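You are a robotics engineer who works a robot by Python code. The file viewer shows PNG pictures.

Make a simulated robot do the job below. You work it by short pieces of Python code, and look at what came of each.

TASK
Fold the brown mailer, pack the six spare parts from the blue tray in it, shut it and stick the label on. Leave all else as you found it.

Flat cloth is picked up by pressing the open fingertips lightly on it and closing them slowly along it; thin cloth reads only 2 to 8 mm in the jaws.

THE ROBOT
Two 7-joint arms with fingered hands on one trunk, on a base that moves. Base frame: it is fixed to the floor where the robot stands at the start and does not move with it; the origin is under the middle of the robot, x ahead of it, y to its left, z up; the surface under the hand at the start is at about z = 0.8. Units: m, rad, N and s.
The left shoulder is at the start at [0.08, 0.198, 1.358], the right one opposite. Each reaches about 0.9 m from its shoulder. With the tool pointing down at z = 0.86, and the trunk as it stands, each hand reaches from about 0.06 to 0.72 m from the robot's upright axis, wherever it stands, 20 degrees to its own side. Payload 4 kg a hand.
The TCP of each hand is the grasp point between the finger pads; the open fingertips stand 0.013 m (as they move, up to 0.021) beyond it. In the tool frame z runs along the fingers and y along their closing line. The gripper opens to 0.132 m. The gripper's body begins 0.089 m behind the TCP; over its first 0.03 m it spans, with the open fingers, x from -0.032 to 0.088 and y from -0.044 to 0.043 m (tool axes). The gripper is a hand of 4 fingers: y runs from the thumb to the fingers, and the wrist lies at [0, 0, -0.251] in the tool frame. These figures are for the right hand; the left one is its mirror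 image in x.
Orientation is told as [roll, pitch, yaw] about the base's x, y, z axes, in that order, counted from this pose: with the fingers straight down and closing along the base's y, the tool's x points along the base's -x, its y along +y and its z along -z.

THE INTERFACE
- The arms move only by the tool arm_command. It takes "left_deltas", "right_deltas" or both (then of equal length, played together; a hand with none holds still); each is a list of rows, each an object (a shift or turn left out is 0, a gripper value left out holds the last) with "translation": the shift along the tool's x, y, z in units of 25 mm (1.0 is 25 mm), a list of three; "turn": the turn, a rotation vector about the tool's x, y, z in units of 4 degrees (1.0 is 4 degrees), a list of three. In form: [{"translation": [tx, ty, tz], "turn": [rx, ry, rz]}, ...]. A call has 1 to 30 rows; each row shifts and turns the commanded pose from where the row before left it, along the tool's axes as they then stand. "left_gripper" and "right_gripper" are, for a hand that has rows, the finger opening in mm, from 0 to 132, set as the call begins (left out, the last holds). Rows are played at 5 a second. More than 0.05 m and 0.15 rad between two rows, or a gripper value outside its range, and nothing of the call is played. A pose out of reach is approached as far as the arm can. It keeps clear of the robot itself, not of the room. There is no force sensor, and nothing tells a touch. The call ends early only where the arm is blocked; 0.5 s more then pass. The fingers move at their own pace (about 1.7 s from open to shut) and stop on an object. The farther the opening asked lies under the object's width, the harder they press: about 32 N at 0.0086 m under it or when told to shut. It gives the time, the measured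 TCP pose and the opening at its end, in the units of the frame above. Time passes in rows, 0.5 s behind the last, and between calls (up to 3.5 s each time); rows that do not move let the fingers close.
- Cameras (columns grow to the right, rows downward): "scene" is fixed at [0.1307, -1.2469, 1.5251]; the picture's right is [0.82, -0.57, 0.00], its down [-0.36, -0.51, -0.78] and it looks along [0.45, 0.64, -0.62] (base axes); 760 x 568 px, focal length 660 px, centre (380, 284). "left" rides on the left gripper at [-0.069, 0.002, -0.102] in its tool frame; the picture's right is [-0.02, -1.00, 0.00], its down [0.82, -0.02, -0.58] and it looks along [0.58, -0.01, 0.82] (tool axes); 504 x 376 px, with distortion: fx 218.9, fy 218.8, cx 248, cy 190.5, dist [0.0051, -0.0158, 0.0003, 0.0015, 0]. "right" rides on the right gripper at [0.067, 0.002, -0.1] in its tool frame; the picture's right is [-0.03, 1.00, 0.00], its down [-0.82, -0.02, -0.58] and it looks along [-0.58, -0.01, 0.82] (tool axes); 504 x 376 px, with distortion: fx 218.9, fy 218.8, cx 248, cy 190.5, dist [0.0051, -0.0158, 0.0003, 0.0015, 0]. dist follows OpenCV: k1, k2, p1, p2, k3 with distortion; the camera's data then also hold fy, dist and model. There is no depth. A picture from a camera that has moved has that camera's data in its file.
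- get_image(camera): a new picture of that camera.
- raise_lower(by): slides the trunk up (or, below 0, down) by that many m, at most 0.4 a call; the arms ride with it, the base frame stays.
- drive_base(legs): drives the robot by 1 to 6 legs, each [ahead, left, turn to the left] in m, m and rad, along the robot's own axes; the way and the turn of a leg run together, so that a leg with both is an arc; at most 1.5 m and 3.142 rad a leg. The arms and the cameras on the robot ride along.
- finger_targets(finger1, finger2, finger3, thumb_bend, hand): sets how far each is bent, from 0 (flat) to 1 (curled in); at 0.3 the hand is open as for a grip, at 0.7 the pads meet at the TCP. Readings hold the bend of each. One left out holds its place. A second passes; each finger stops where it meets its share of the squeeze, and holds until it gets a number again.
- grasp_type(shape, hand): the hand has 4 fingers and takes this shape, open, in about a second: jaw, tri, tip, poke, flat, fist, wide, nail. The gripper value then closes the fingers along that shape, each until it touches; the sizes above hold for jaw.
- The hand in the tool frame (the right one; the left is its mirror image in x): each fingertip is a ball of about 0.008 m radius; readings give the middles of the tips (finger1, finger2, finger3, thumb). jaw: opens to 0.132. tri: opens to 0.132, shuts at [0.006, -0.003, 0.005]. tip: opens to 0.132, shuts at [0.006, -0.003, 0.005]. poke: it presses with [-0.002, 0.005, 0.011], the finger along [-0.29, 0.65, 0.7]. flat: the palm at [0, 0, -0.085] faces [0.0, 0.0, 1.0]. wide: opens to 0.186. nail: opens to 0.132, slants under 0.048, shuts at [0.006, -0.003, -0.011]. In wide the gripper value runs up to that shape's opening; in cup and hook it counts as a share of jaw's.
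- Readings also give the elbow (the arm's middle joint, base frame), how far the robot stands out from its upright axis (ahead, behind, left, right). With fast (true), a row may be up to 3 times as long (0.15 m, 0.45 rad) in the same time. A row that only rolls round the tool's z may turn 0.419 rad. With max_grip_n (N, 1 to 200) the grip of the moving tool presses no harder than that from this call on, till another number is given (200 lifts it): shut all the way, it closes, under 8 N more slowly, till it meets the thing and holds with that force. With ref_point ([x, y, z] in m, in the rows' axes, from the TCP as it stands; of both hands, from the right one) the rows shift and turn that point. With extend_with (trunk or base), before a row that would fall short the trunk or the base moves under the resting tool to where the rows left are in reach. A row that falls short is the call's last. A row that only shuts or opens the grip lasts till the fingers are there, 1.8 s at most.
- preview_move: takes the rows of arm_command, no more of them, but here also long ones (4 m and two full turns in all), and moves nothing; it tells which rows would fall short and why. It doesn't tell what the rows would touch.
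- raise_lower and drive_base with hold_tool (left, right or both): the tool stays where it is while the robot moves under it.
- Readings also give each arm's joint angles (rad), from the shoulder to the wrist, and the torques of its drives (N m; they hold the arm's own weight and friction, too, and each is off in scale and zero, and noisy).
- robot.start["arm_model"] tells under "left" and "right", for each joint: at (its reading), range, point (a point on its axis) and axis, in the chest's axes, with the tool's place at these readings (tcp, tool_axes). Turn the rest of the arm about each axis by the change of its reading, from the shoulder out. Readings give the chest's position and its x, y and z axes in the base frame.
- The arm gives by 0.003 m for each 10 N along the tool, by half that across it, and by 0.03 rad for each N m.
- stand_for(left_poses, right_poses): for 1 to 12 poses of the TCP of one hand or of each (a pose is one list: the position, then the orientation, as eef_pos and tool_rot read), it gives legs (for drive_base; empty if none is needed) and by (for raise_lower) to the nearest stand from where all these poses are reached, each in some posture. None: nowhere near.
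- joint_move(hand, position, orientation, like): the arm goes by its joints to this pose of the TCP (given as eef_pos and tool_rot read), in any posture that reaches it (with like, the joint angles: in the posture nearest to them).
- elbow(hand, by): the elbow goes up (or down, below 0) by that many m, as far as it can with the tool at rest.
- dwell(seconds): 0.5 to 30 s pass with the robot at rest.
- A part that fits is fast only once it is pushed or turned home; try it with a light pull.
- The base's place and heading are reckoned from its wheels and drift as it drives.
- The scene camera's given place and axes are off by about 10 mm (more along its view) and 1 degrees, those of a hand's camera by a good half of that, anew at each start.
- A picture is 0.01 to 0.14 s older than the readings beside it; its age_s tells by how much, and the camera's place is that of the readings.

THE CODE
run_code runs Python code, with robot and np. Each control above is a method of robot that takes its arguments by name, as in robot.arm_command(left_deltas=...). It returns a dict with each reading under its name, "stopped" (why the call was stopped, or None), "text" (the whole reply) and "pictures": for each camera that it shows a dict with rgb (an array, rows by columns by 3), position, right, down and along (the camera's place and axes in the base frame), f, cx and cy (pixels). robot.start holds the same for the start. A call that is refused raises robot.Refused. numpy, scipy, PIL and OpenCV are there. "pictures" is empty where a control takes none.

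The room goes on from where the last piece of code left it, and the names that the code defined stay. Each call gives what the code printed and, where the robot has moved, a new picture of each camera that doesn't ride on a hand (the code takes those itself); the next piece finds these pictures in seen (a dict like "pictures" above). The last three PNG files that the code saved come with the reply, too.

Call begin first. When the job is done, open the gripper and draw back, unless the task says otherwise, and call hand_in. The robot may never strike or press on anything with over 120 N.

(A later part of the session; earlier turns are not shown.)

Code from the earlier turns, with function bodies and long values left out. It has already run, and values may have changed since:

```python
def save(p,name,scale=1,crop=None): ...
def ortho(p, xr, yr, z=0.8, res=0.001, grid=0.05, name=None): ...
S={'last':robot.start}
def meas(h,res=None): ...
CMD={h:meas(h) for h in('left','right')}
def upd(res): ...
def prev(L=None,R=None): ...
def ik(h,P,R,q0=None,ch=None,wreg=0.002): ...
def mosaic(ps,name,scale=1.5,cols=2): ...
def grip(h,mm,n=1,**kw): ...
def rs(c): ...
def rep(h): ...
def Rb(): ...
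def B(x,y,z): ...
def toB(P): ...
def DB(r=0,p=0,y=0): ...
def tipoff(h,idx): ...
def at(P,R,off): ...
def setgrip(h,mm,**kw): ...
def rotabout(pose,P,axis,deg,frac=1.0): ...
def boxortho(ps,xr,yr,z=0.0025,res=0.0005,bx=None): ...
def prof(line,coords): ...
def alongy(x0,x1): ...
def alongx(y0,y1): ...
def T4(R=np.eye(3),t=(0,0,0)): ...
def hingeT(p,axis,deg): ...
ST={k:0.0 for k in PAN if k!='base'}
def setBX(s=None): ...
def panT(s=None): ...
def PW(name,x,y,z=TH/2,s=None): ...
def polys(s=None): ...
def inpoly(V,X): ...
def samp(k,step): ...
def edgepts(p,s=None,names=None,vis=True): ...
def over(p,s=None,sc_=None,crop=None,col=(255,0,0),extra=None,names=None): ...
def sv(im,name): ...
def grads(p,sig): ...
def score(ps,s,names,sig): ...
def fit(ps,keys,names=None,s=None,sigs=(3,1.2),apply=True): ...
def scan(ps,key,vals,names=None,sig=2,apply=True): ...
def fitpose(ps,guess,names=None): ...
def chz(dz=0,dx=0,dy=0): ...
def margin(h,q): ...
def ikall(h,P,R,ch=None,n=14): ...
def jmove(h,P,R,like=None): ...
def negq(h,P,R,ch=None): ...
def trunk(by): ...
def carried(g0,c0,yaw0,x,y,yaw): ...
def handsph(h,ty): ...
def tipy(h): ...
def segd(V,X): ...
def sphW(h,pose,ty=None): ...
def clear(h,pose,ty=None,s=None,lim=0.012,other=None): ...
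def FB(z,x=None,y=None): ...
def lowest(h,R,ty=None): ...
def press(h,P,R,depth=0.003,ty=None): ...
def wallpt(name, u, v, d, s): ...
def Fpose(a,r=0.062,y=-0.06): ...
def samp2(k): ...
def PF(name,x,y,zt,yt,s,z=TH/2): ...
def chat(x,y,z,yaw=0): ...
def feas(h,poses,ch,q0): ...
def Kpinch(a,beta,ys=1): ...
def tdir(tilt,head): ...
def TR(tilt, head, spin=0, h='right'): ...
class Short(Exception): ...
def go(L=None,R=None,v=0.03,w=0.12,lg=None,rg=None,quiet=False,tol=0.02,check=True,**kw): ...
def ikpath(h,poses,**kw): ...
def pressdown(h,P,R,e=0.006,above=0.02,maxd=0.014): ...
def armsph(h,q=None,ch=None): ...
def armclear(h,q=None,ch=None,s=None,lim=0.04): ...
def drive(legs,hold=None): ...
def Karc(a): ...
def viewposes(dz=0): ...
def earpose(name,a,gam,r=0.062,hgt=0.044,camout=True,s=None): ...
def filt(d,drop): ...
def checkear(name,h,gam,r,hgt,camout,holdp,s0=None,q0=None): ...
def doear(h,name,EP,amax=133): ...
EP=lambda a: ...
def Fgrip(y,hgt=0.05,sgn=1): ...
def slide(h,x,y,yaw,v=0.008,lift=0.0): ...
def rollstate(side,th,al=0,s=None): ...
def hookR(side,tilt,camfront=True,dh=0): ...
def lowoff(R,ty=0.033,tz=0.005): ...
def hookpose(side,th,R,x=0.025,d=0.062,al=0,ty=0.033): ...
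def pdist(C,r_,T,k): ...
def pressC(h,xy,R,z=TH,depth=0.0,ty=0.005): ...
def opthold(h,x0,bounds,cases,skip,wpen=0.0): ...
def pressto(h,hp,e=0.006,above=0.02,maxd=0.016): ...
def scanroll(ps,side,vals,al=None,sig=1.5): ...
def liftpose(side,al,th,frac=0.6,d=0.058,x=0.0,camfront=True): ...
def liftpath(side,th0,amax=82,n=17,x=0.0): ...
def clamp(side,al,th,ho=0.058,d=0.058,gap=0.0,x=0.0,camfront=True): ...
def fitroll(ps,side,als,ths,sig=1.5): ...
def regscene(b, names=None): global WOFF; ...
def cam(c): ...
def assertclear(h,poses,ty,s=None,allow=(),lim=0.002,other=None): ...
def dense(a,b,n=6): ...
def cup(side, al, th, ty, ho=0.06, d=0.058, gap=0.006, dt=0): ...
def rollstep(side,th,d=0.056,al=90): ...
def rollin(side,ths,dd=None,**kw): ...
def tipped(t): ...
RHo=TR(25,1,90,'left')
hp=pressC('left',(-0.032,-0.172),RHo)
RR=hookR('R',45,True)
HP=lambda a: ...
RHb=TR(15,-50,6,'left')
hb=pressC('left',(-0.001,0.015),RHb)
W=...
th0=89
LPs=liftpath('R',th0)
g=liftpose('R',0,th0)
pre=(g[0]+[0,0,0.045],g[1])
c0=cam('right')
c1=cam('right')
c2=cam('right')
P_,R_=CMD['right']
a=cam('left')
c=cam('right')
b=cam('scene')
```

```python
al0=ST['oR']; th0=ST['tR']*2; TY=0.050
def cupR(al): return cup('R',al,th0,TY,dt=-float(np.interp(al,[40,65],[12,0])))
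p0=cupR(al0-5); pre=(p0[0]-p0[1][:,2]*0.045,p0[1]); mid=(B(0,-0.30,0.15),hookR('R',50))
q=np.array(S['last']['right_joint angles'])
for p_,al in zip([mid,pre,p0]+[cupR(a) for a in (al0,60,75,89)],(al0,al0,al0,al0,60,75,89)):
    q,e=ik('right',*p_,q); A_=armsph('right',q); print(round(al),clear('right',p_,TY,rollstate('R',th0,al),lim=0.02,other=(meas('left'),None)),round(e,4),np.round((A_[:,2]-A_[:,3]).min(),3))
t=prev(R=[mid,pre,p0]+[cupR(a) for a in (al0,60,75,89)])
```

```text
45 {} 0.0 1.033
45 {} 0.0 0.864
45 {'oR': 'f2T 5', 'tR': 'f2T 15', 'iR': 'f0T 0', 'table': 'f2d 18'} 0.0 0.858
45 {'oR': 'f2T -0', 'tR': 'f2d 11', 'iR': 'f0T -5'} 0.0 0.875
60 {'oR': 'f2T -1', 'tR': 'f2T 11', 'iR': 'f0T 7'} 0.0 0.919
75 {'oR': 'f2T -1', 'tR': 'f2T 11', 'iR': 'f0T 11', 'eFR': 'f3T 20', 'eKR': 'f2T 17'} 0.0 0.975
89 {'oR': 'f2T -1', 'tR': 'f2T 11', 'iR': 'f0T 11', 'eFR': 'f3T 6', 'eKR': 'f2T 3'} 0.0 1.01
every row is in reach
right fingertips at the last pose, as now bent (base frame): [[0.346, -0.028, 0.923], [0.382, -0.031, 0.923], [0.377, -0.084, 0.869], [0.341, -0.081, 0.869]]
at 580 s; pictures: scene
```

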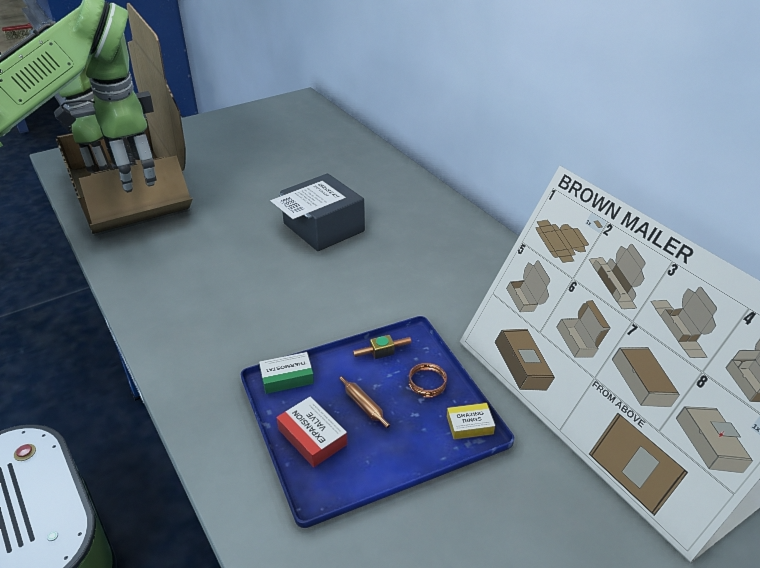

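```python
go(R=[mid,pre],rg=84,quiet=True); upd(robot.dwell(seconds=0.5))
go(R=p0,v=0.012,quiet=True)
go(R=[cupR(al) for al in np.linspace(al0,89,11)],quiet=True); rep('right'); rep('left'); c=cam('right'); a=cam('left'); b=cam('scene')
fitroll([b,c],'R',np.arange(82,95,2.),np.arange(60,85,2.)); c0=c; s0=dict(ST)
for op in (77,70):
    go(R=cup('R',89,th0,(op/1000+0.016)/2),v=0.005,quiet=True); grip('right',op); upd(robot.dwell(seconds=0.7)); print(S['last']['right_grip_width'])
rollin('R',(76,88,102,115))
a=cam('left'); c=cam('right'); b=cam('scene'); fitroll([a,b,c],'R',np.arange(84,95,2.),np.arange(100,130,2.))
fit([a,c],['x','y','yaw'],sigs=(1.5,))
mosaic([over(c0,s0,1.4),over(c,None,1.4),over(a,None,1.4),over(b,None,2.8,(0,60,250,250))],'m.png',1)
```

```text
right cmd [ 0.3619 -0.0619  0.9003] err [-0.4  0.9 -0.1] rot [-0.1 -0.1 -0.3] tipz [0.9317 0.9323 0.861  0.8612] w 0.0838 tq [-1.09, 11.05, 18.08, 10.33, 1.03, 0.63, -0.02]
left cmd [0.3725 0.07   0.8137] err [0.4 2.2 7.7] rot [ 0.5 -0.1  0.4] tipz [0.8134 0.8215 0.8227 0.8128] w 0.0 tq [0.66, 5.55, 3.2, 2.65, -0.36, 0.04, -0.07]
al,th [90.3 67.3] 201.6
0.0607
0.0693
76 op 64.2 0.0518 tilt 35 err [-0.6 -1.6 -1.4] tips yz [[-0.092, 0.099], [-0.091, 0.1], [-0.147, 0.062], [-0.146, 0.062]]
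88 op 61.7 0.0612 tilt 26 err [ 0.4  0.5 -0.8] tips yz [[-0.08, 0.093], [-0.079, 0.094], [-0.147, 0.059], [-0.147, 0.059]]
102 op 58.1 0.059 tilt 16 err [1.6 1.5 0.5] tips yz [[-0.074, 0.081], [-0.072, 0.082], [-0.146, 0.06], [-0.145, 0.061]]
115 op 54.1 0.0503 tilt 5 err [-0.5  0.3 -1.4] tips yz [[-0.081, 0.066], [-0.08, 0.066], [-0.146, 0.06], [-0.146, 0.06]]
al,th [ 90.9 119.7] 193.6
fit {'x': 0.3711, 'y': 0.0546, 'yaw': -4.2} 304.9
at 602 s; pictures: scene, m.png
```

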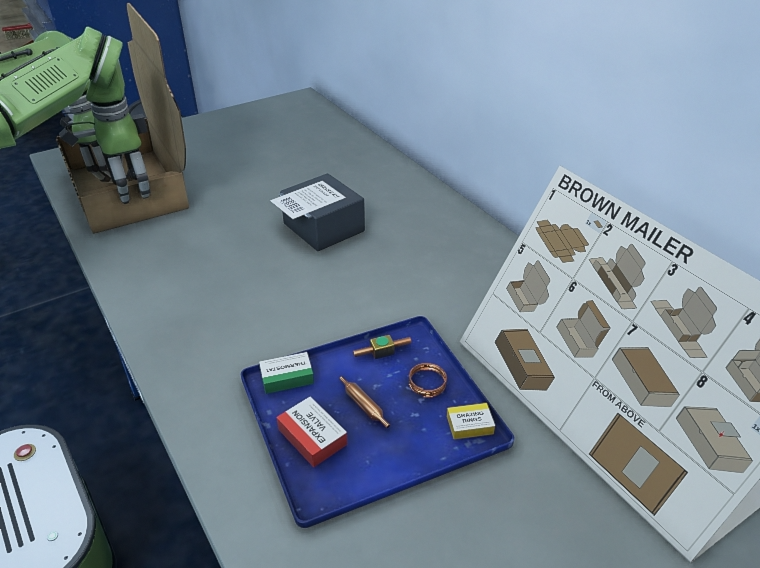

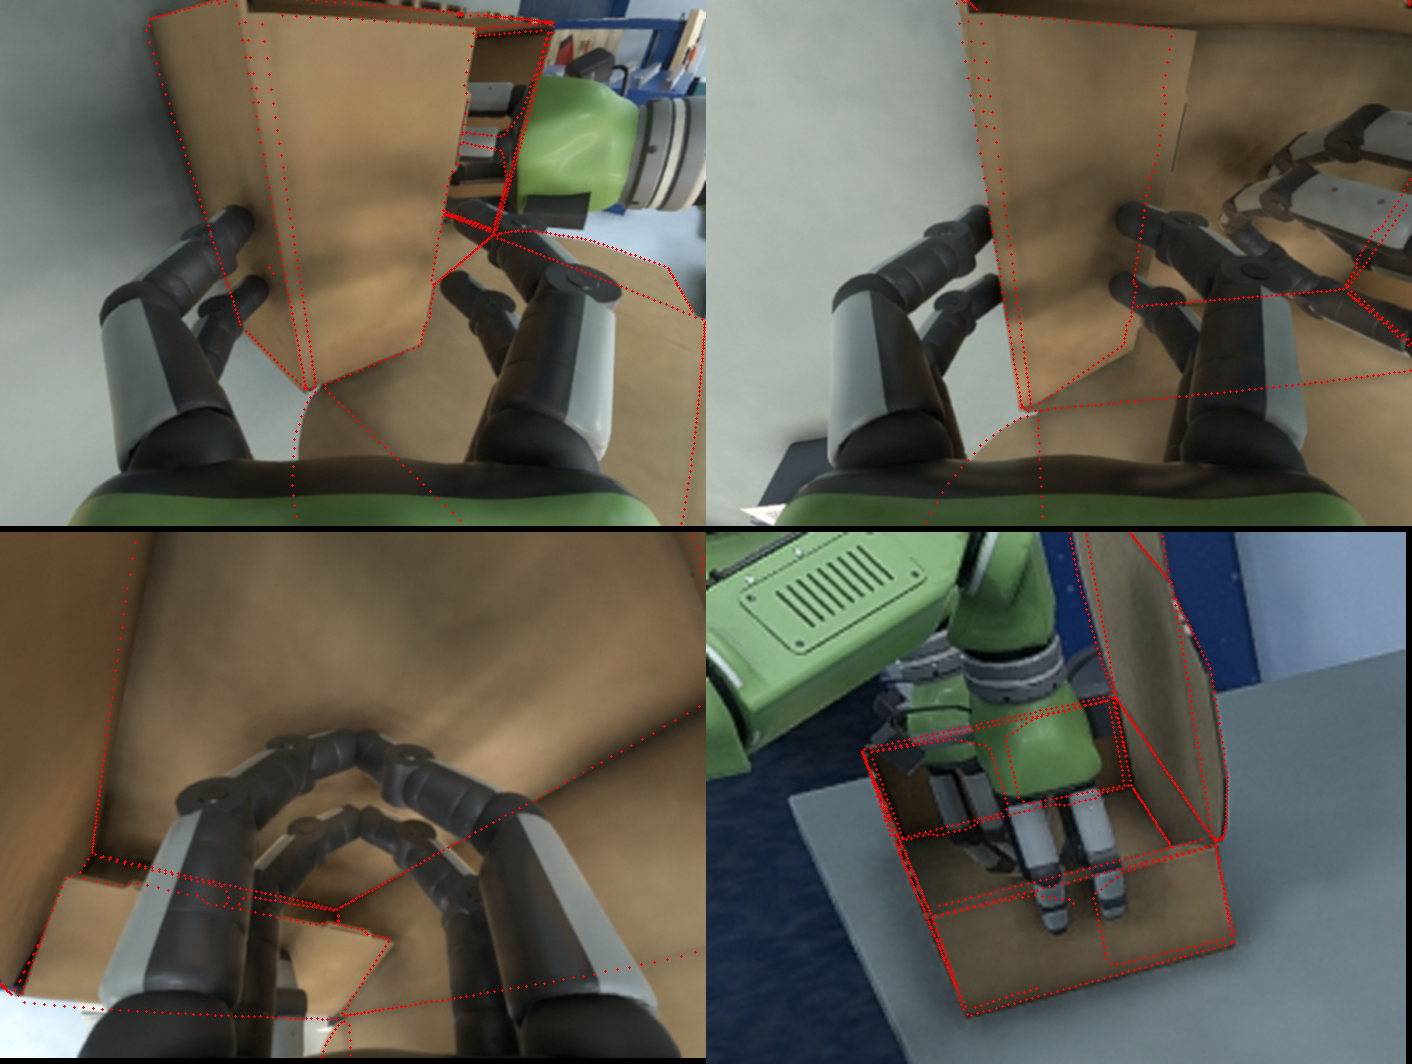

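```python
print(ST)
print(rep('right')); print(rep('left'))
ps=[cam('scene'),cam('right'),cam('left')]
mosaic([over(p) for p in ps],'m.png') if False else None
```

```text
{'F': 88.39693453443688, 'K': 87.35008875797276, 'lid': -0.15485235818644139, 'tuck': 0.0, 'oL': 90, 'tL': 90.0, 'iL': 90.0, 'eFL': 91.58224616259724, 'eKL': 89.54491655435228, 'dL': 0.0, 'oR': 90.91863250732422, 'tR': 59.83777046203613, 'iR': 59.83777046203613, 'eFR': 91.40784419657804, 'eKR': 89.35800592466053, 'dR': 0.0, 'x': 0.37109129966964327, 'y': 0.054559180447485506, 'yaw': -4.235050046521345, 'z': 0, 'roll': 0, 'pitch': 0.0}
right cmd [ 0.3622 -0.0578  0.8695] err [-0.5  0.3 -1.4] rot [-0.1  0.1 -0.1] tipz [0.866  0.8657 0.86   0.8602] w 0.0503 tq [-2.43, 14.8, 16.37, 8.85, 0.82, 0.82, -0.06]
None
left cmd [0.3725 0.07   0.8137] err [0.7 2.4 7.7] rot [ 0.5 -0.3  0.3] tipz [0.8134 0.8215 0.8228 0.8127] w 0.0 tq [0.65, 4.67, 3.05, 2.36, -0.24, -0.14, -0.01]
None
at 602 s; pictures: none, as the robot has not moved
```

```python
rollin('R',(128,140,152))
ST.update(rollstate('R',152,90))
```

```text
128 op 48.6 0.0478 tilt 0 err [ 0.9  1.2 -0.6] tips yz [[-0.082, 0.055], [-0.082, 0.055], [-0.146, 0.055], [-0.146, 0.054]]
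140 op 41.4 0.0435 tilt 0 err [ 0.3  1.  -1.6] tips yz [[-0.091, 0.045], [-0.091, 0.046], [-0.147, 0.045], [-0.146, 0.045]]
152 op 32.7 0.0297 tilt 0 err [-1.6  0.1 -2.2] tips yz [[-0.103, 0.037], [-0.103, 0.038], [-0.145, 0.037], [-0.145, 0.037]]
at 609 s; pictures: scene
```

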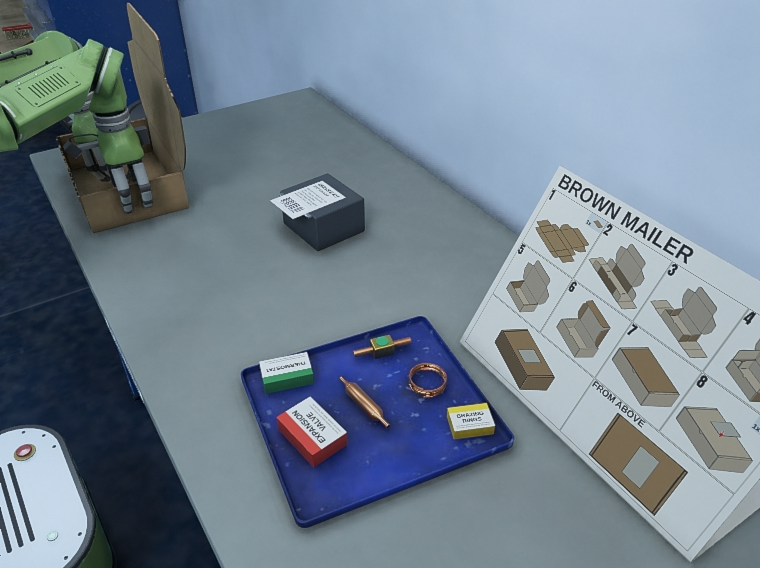

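```python
pr=cam('right'); pl=cam('left')
mosaic([over(pr,col=None),over(pl,col=None),over(pr),over(pl)],'m.png',scale=0.8)
```

```text
at 609 s; pictures: m.png
```

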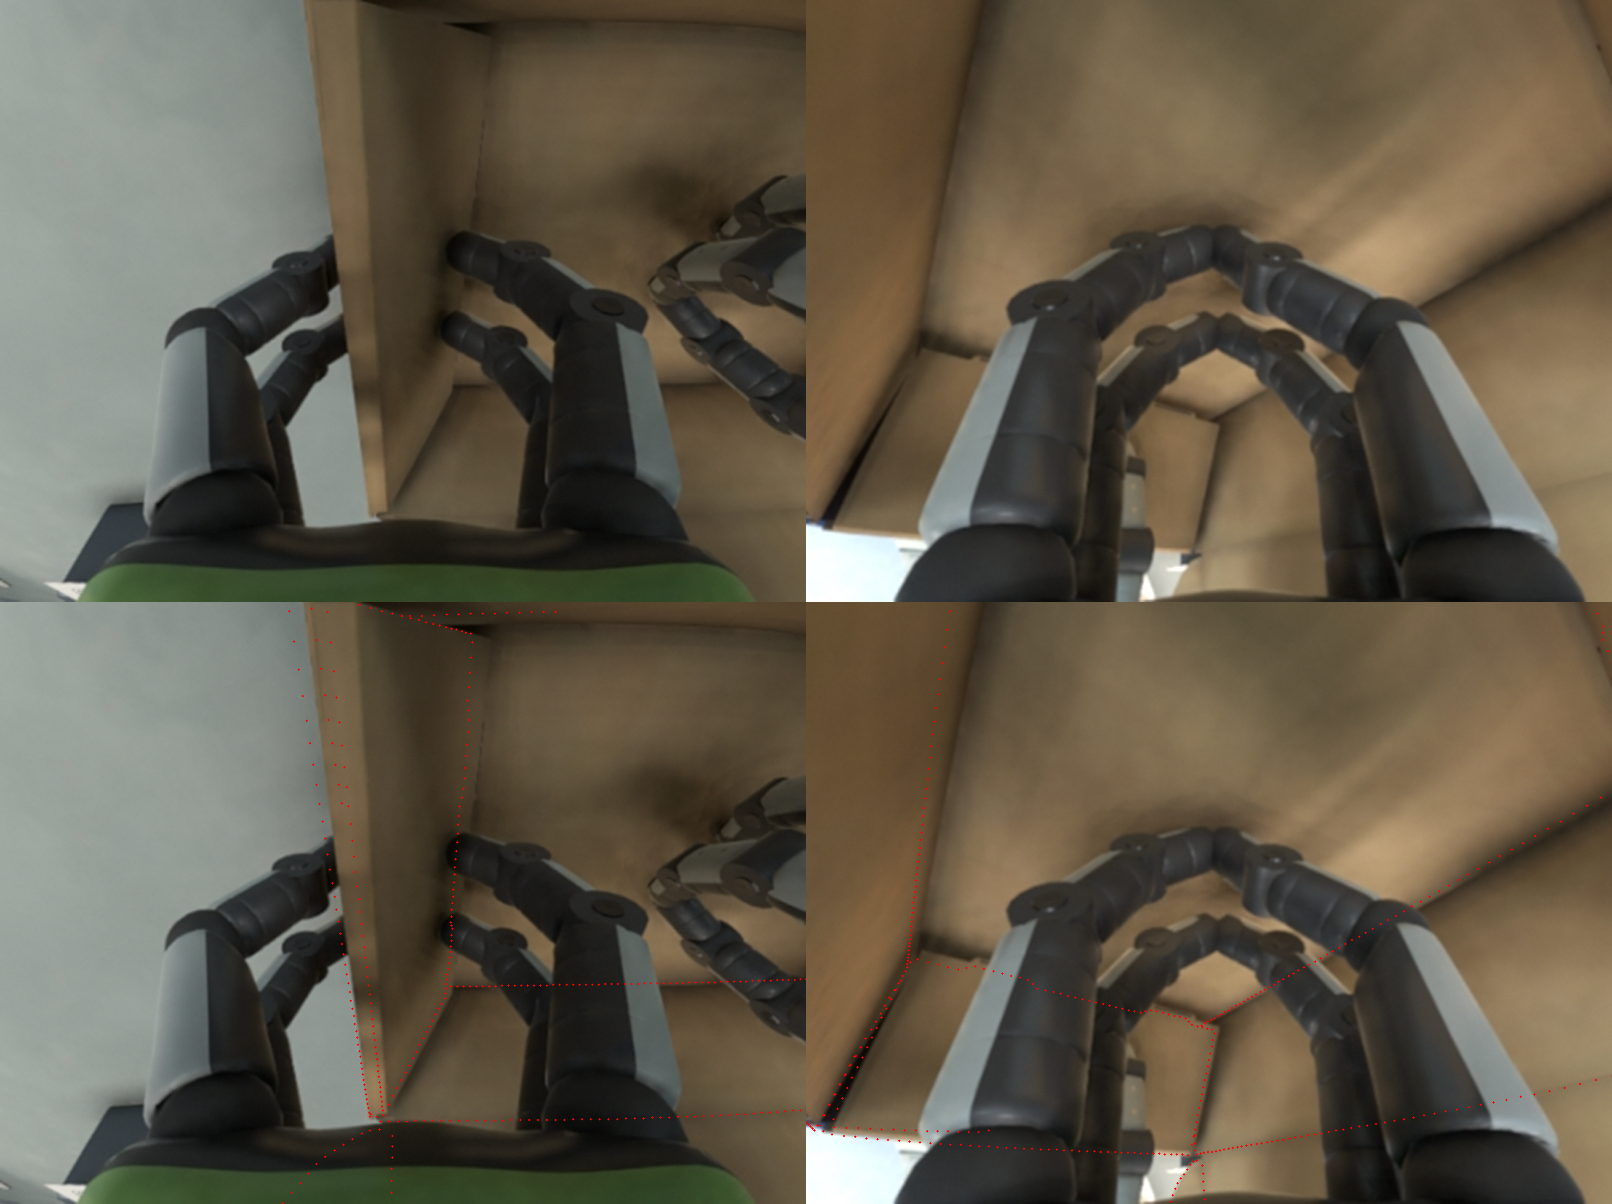

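```python
rollin('R',(163,172,180),max_grip_n=35)
setgrip('right',0,max_grip_n=35)
ST.update(rollstate('R',180,90))
rep('right')
pr=cam('right'); pl=cam('left')
mosaic([over(pr,col=None),over(pl,col=None),over(pr),over(pl)],'m.png',scale=0.8)
```

```text
163 op 23.9 0.0286 tilt 0 err [-0.   1.1  0. ] tips yz [[-0.11, 0.036], [-0.109, 0.037], [-0.145, 0.036], [-0.145, 0.035]]
172 op 16.4 0.0182 tilt 0 err [ 0.7 -0.4  0.4] tips yz [[-0.124, 0.037], [-0.125, 0.036], [-0.145, 0.034], [-0.144, 0.033]]
180 op 9.5 0.0182 tilt 0 err [ 1.   1.1 -1.3] tips yz [[-0.125, 0.032], [-0.126, 0.032], [-0.144, 0.031], [-0.143, 0.031]]
right 0.0182 [[0.0178, 0.0081, 0.0007], [-0.0182, 0.0075, 0.0012], [-0.0182, -0.0108, 0.0022], [0.0189, -0.0099, 0.0023]]
right cmd [ 0.3612 -0.0793  0.8342] err [ 0.9  1.  -1.3] rot [ 0.1  0.1 -0.1] tipz [0.8323 0.8318 0.8308 0.8307] w 0.0182 tq [0.11, 13.07, 15.77, 7.56, -0.09, -0.61, -0.12]
at 618 s; pictures: scene, m.png
```

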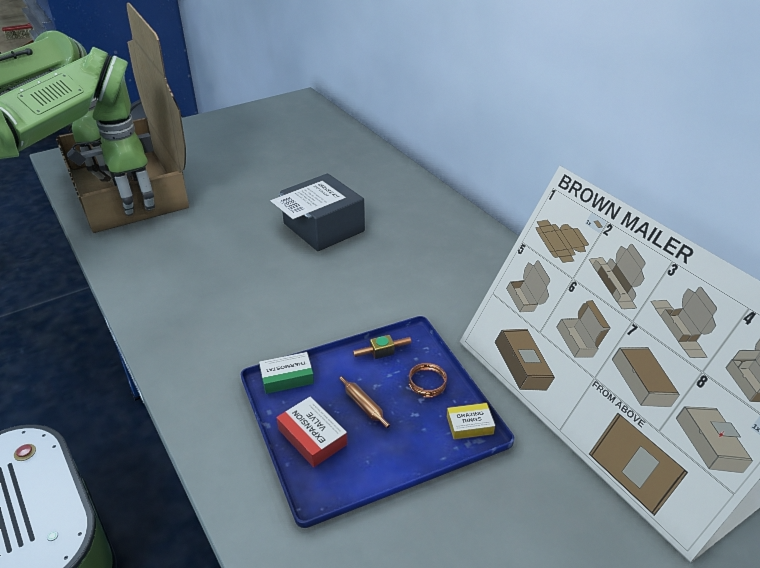

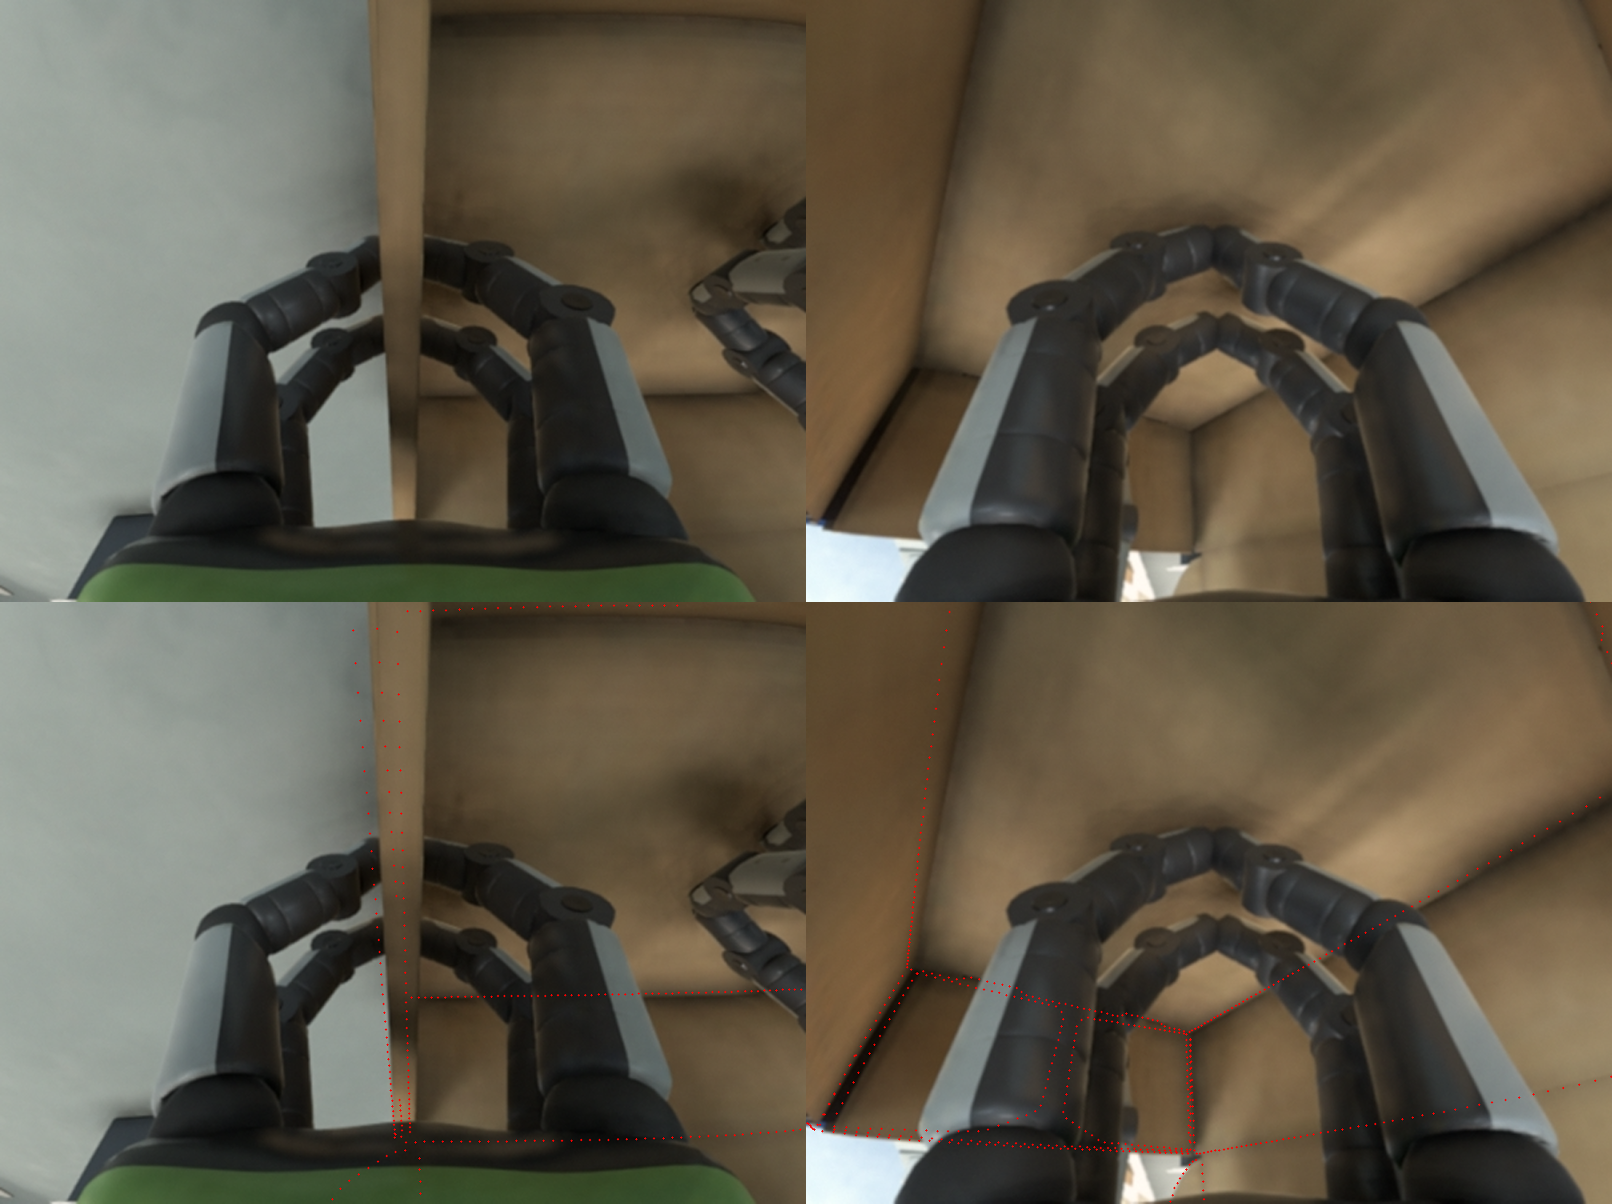

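```python
setgrip('right',30); a=cam('right')
setgrip('right',50); upd(robot.dwell(seconds=1.0)); pr=cam('right'); pl=cam('left')
mosaic([over(a,col=None),over(pr,col=None),over(pr),over(pl,col=None)],'m.png',scale=0.8)
```

```text
right 0.0298 [[0.0187, 0.0214, 0.0052], [-0.0177, 0.0223, 0.0053], [-0.0179, -0.0235, 0.0052], [0.0191, -0.0222, 0.0053]]
right 0.0501 [[0.0181, 0.0329, 0.0048], [-0.0177, 0.0323, 0.0043], [-0.0181, -0.0344, 0.0053], [0.0192, -0.0327, 0.005]]
at 624 s; pictures: scene, m.png
```

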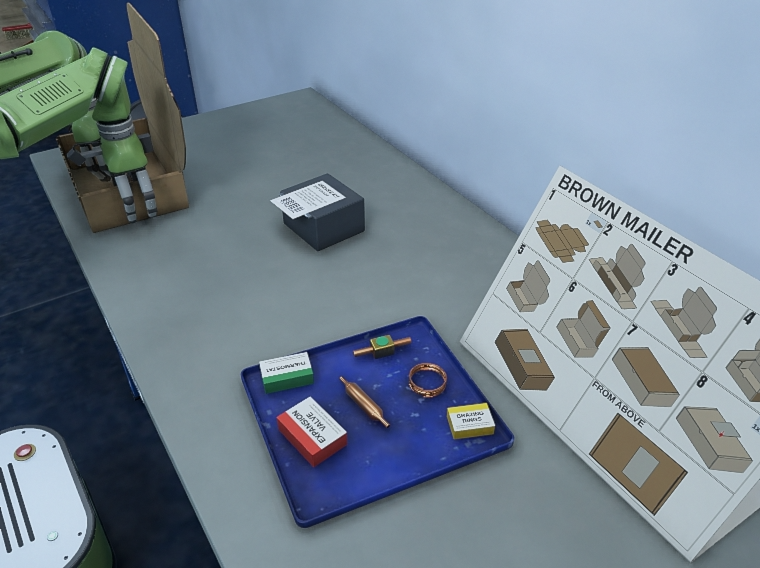

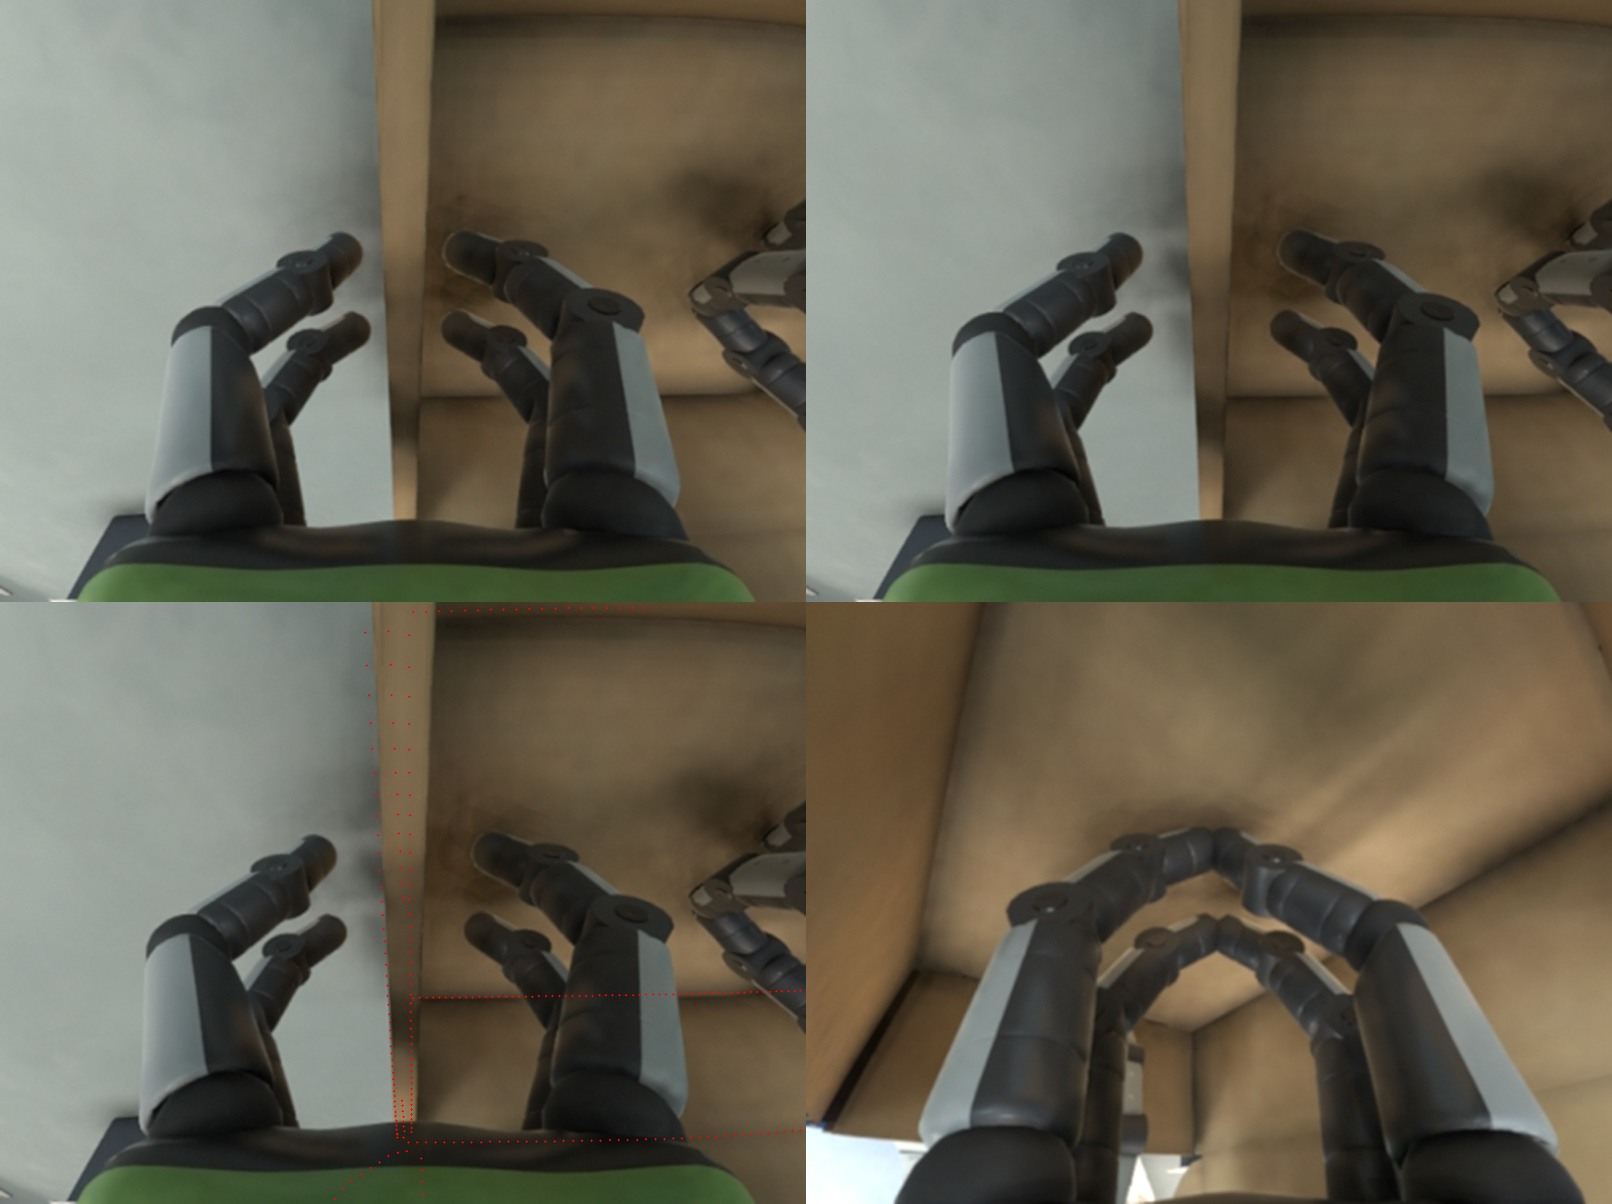

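```python
p,R=CMD['right']; W=[(p+np.array([0,0,dz]),R) for dz in (0.03,0.06,0.09,0.11)]
for w in W: print(clear('right',w,0.033,other=(CMD['left'],0.008)))
p2,R2=CMD['left']; W2=[(p2+np.array([0,0,dz]),R2) for dz in (0.03,0.06,0.09,0.12)]
for w in W2: print(clear('left',w,0.008))
go(L=W2,R=W,v=0.015)
```

```text
{}
{}
{}
{}
{}
{}
{}
{}
left [0.3721 0.0713 0.9337] rpy [ -1.6  14.9 119.1] err mm [-0.4  1.3  0. ] deg [0.  0.  0.2] grip 0.0 q [ 0.11 -0.35  1.47  0.79  1.03 -2.24 -1.88]
right [ 0.3613 -0.0763  0.9424] rpy [ 0.1  0.  -4.3] err mm [ 0.1  3.  -1.9] deg [ 0.1 -0.  -0.1] grip 0.0502 q [-0.51  0.1   1.41  0.28  0.81 -2.25 -0.17]
at 626 s; pictures: scene
```

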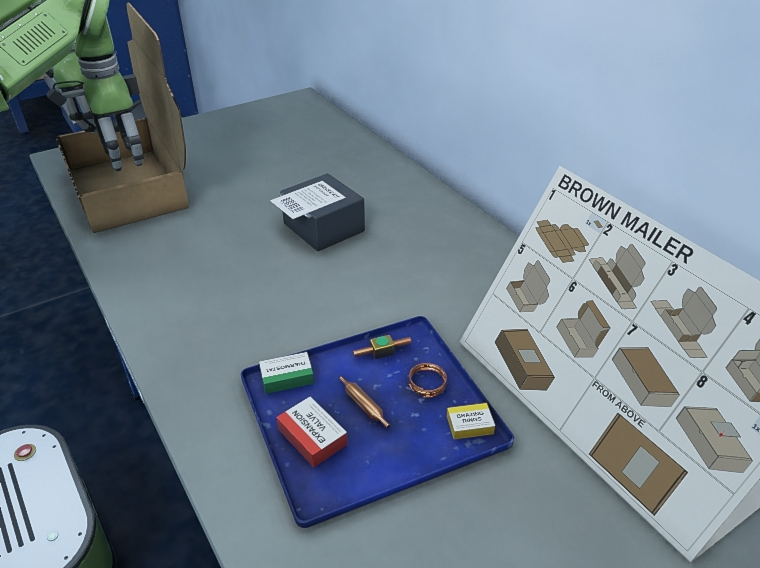

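```python
ps=[cam('scene'),cam('right'),cam('left')]
fit(ps,['x','y','yaw'])
fit(ps,['F','K','lid'])
mosaic([over(ps[1],col=None),over(ps[2],col=None),over(ps[1]),over(ps[2])],'m.png',scale=0.8)
sv(over(ps[0],sc_=4,crop=(0,0,260,260)),'s.png')
save(ps[0],'sheet.png',scale=4,crop=(460,160,760,568))
```

```text
fit {'x': 0.3719, 'y': 0.0564, 'yaw': -4.6} 992.4
fit {'F': 87.5, 'K': 86.9, 'lid': 0.5} 1008.7
at 626 s; pictures: m.png, s.png, sheet.png
```

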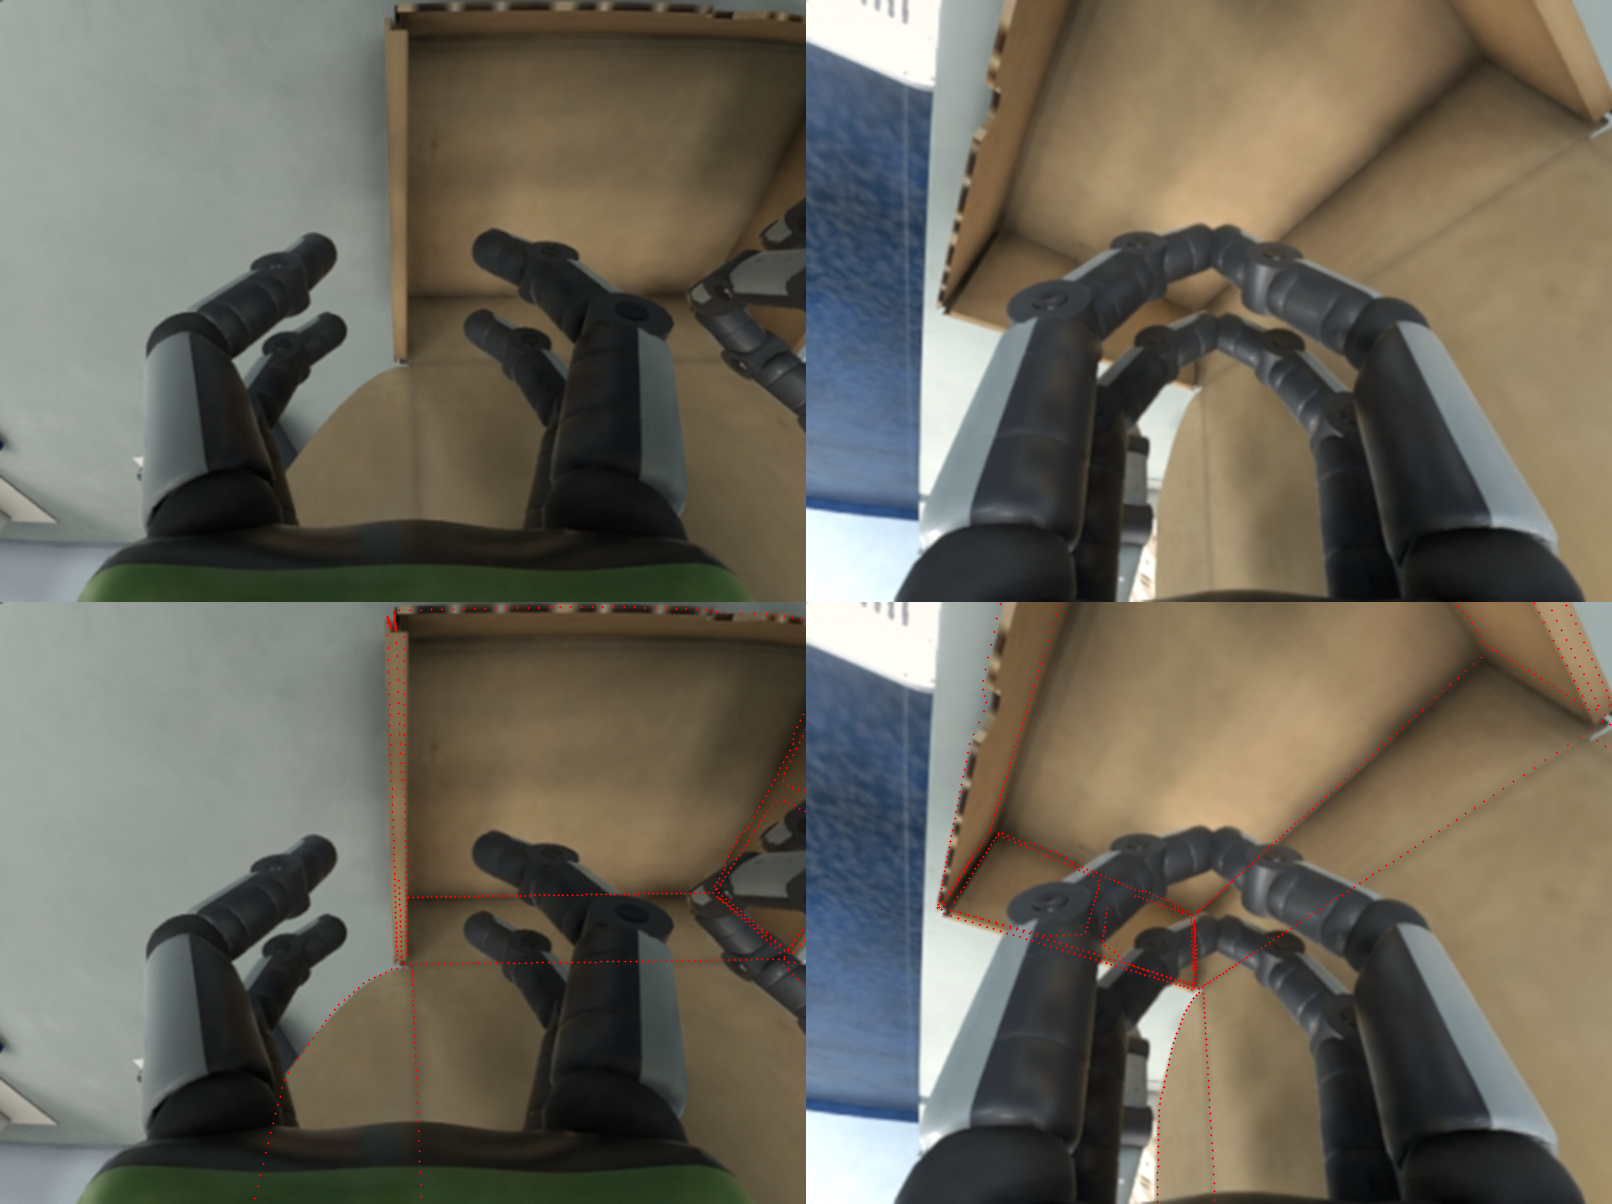

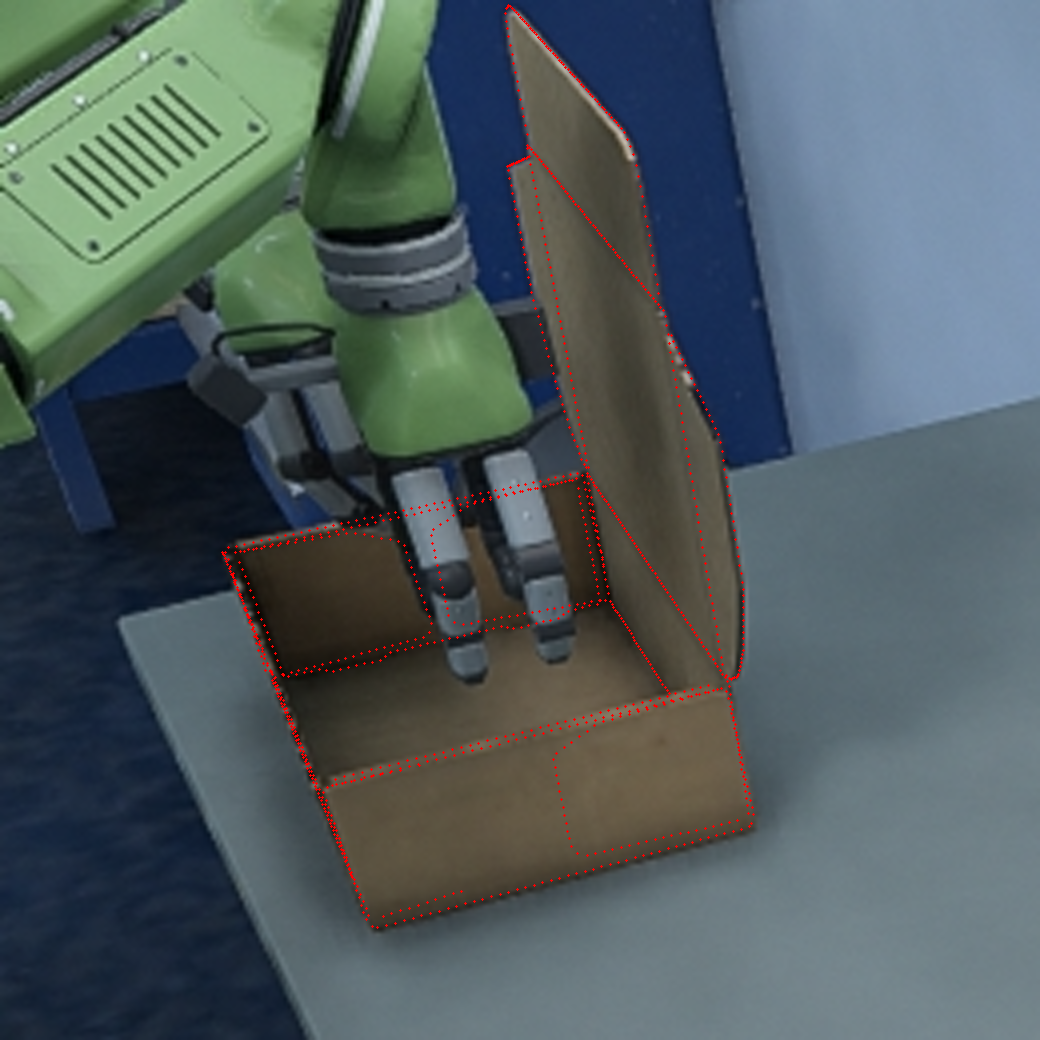

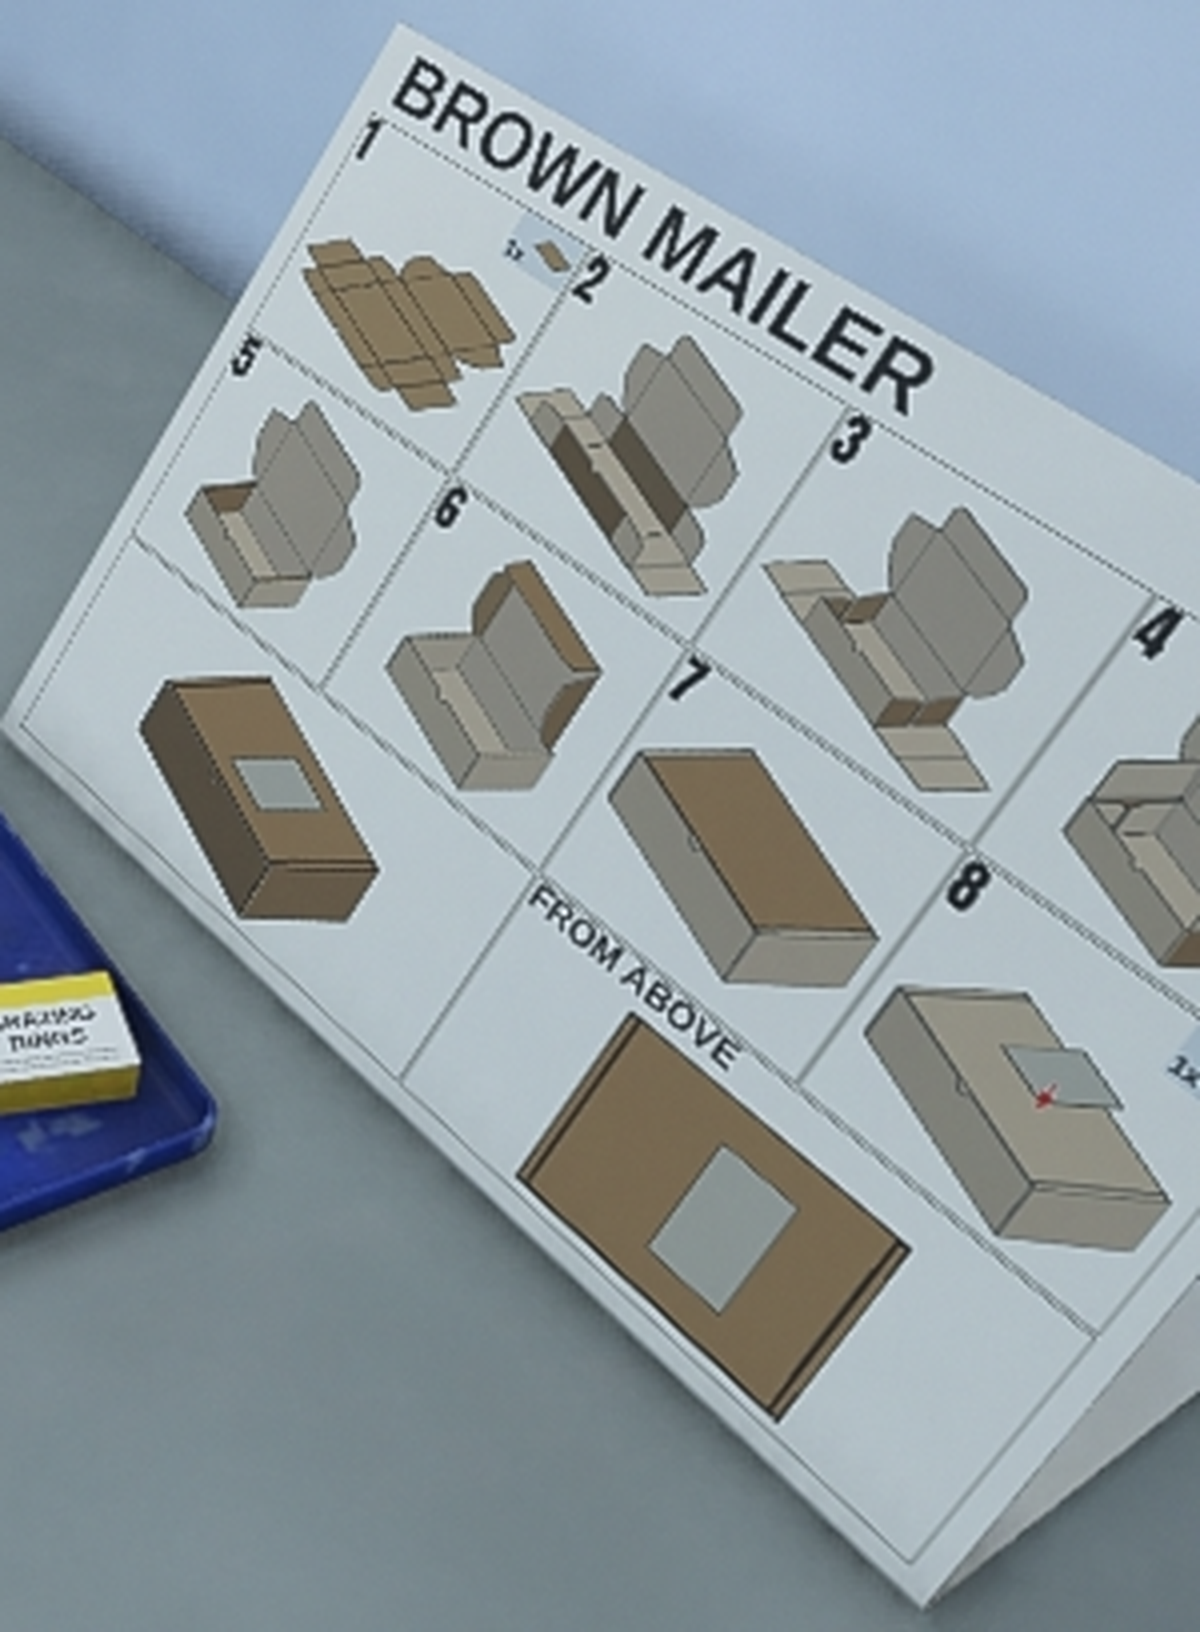

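```python
p=cam('scene')
ortho(p,(0.2,0.85),(-1.0,-0.1),0.805,0.0007,0.05,'o.png')
save(p,'tray.png',scale=4,crop=(230,300,530,540))
print({k:v for k,v in S['last'].items() if k not in('text','pictures')})
```

```text
{'stopped': None, 'clock': 625.7, 'left_eef_pos': [0.3721, 0.0713, 0.9337], 'left_tool_rot': [-0.028, 0.26, 2.079], 'left_grip_width': 0.0, 'left_shape': 'jaw', 'left_bend': [0.71, 0.72, 0.71, 0.7], 'left_fingertips': [[-0.0176, 0.0074, 0.0042], [0.018, 0.0023, 0.0045], [0.0184, -0.0061, 0.0036], [-0.0176, -0.003, 0.0042]], 'left_joint angles': [0.11, -0.347, 1.473, 0.794, 1.035, -2.238, -1.885], 'left_joint torques': [0.84, 14.04, 8.14, 8.78, 0.08, 0.07, 0.01], 'left_elbow': [0.0365, 0.0886, 1.1057], 'right_eef_pos': [0.3613, -0.0763, 0.9424], 'right_tool_rot': [0.001, 0.0, -0.075], 'right_grip_width': 0.0502, 'right_shape': 'jaw', 'right_bend': [0.55, 0.55, 0.55, 0.55], 'right_fingertips': [[0.0181, 0.0329, 0.0048], [-0.0177, 0.0323, 0.0043], [-0.0181, -0.0344, 0.0053], [0.0192, -0.0327, 0.005]], 'right_joint angles': [-0.506, 0.103, 1.408, 0.283, 0.806, -2.246, -0.173], 'right_joint torques': [-0.29, 14.77, 16.69, 8.31, 0.05, -0.19, -0.05], 'right_elbow': [0.0889, -0.2316, 1.1631], "left joints allow a turn about the tool's z of": [1.571, -4.887], "right joints allow a turn about the tool's z of": [3.142, -3.316], 'trunk travel left (down, up)': [-0.714, 0.126], 'robot x, y, heading': [-0.1513, -0.1224, 0.02], 'stands out': [0.577, 0.275, 0.307, 0.289], 'chest position': [-0.1484, -0.1231, 1.3042], 'chest axes': [[0.9999, 0.0115, -0.0021], [-0.0115, 0.9999, -0.0006], [0.002, 0.0007, 1.0]]}
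at 626 s; pictures: o.png, tray.png
```

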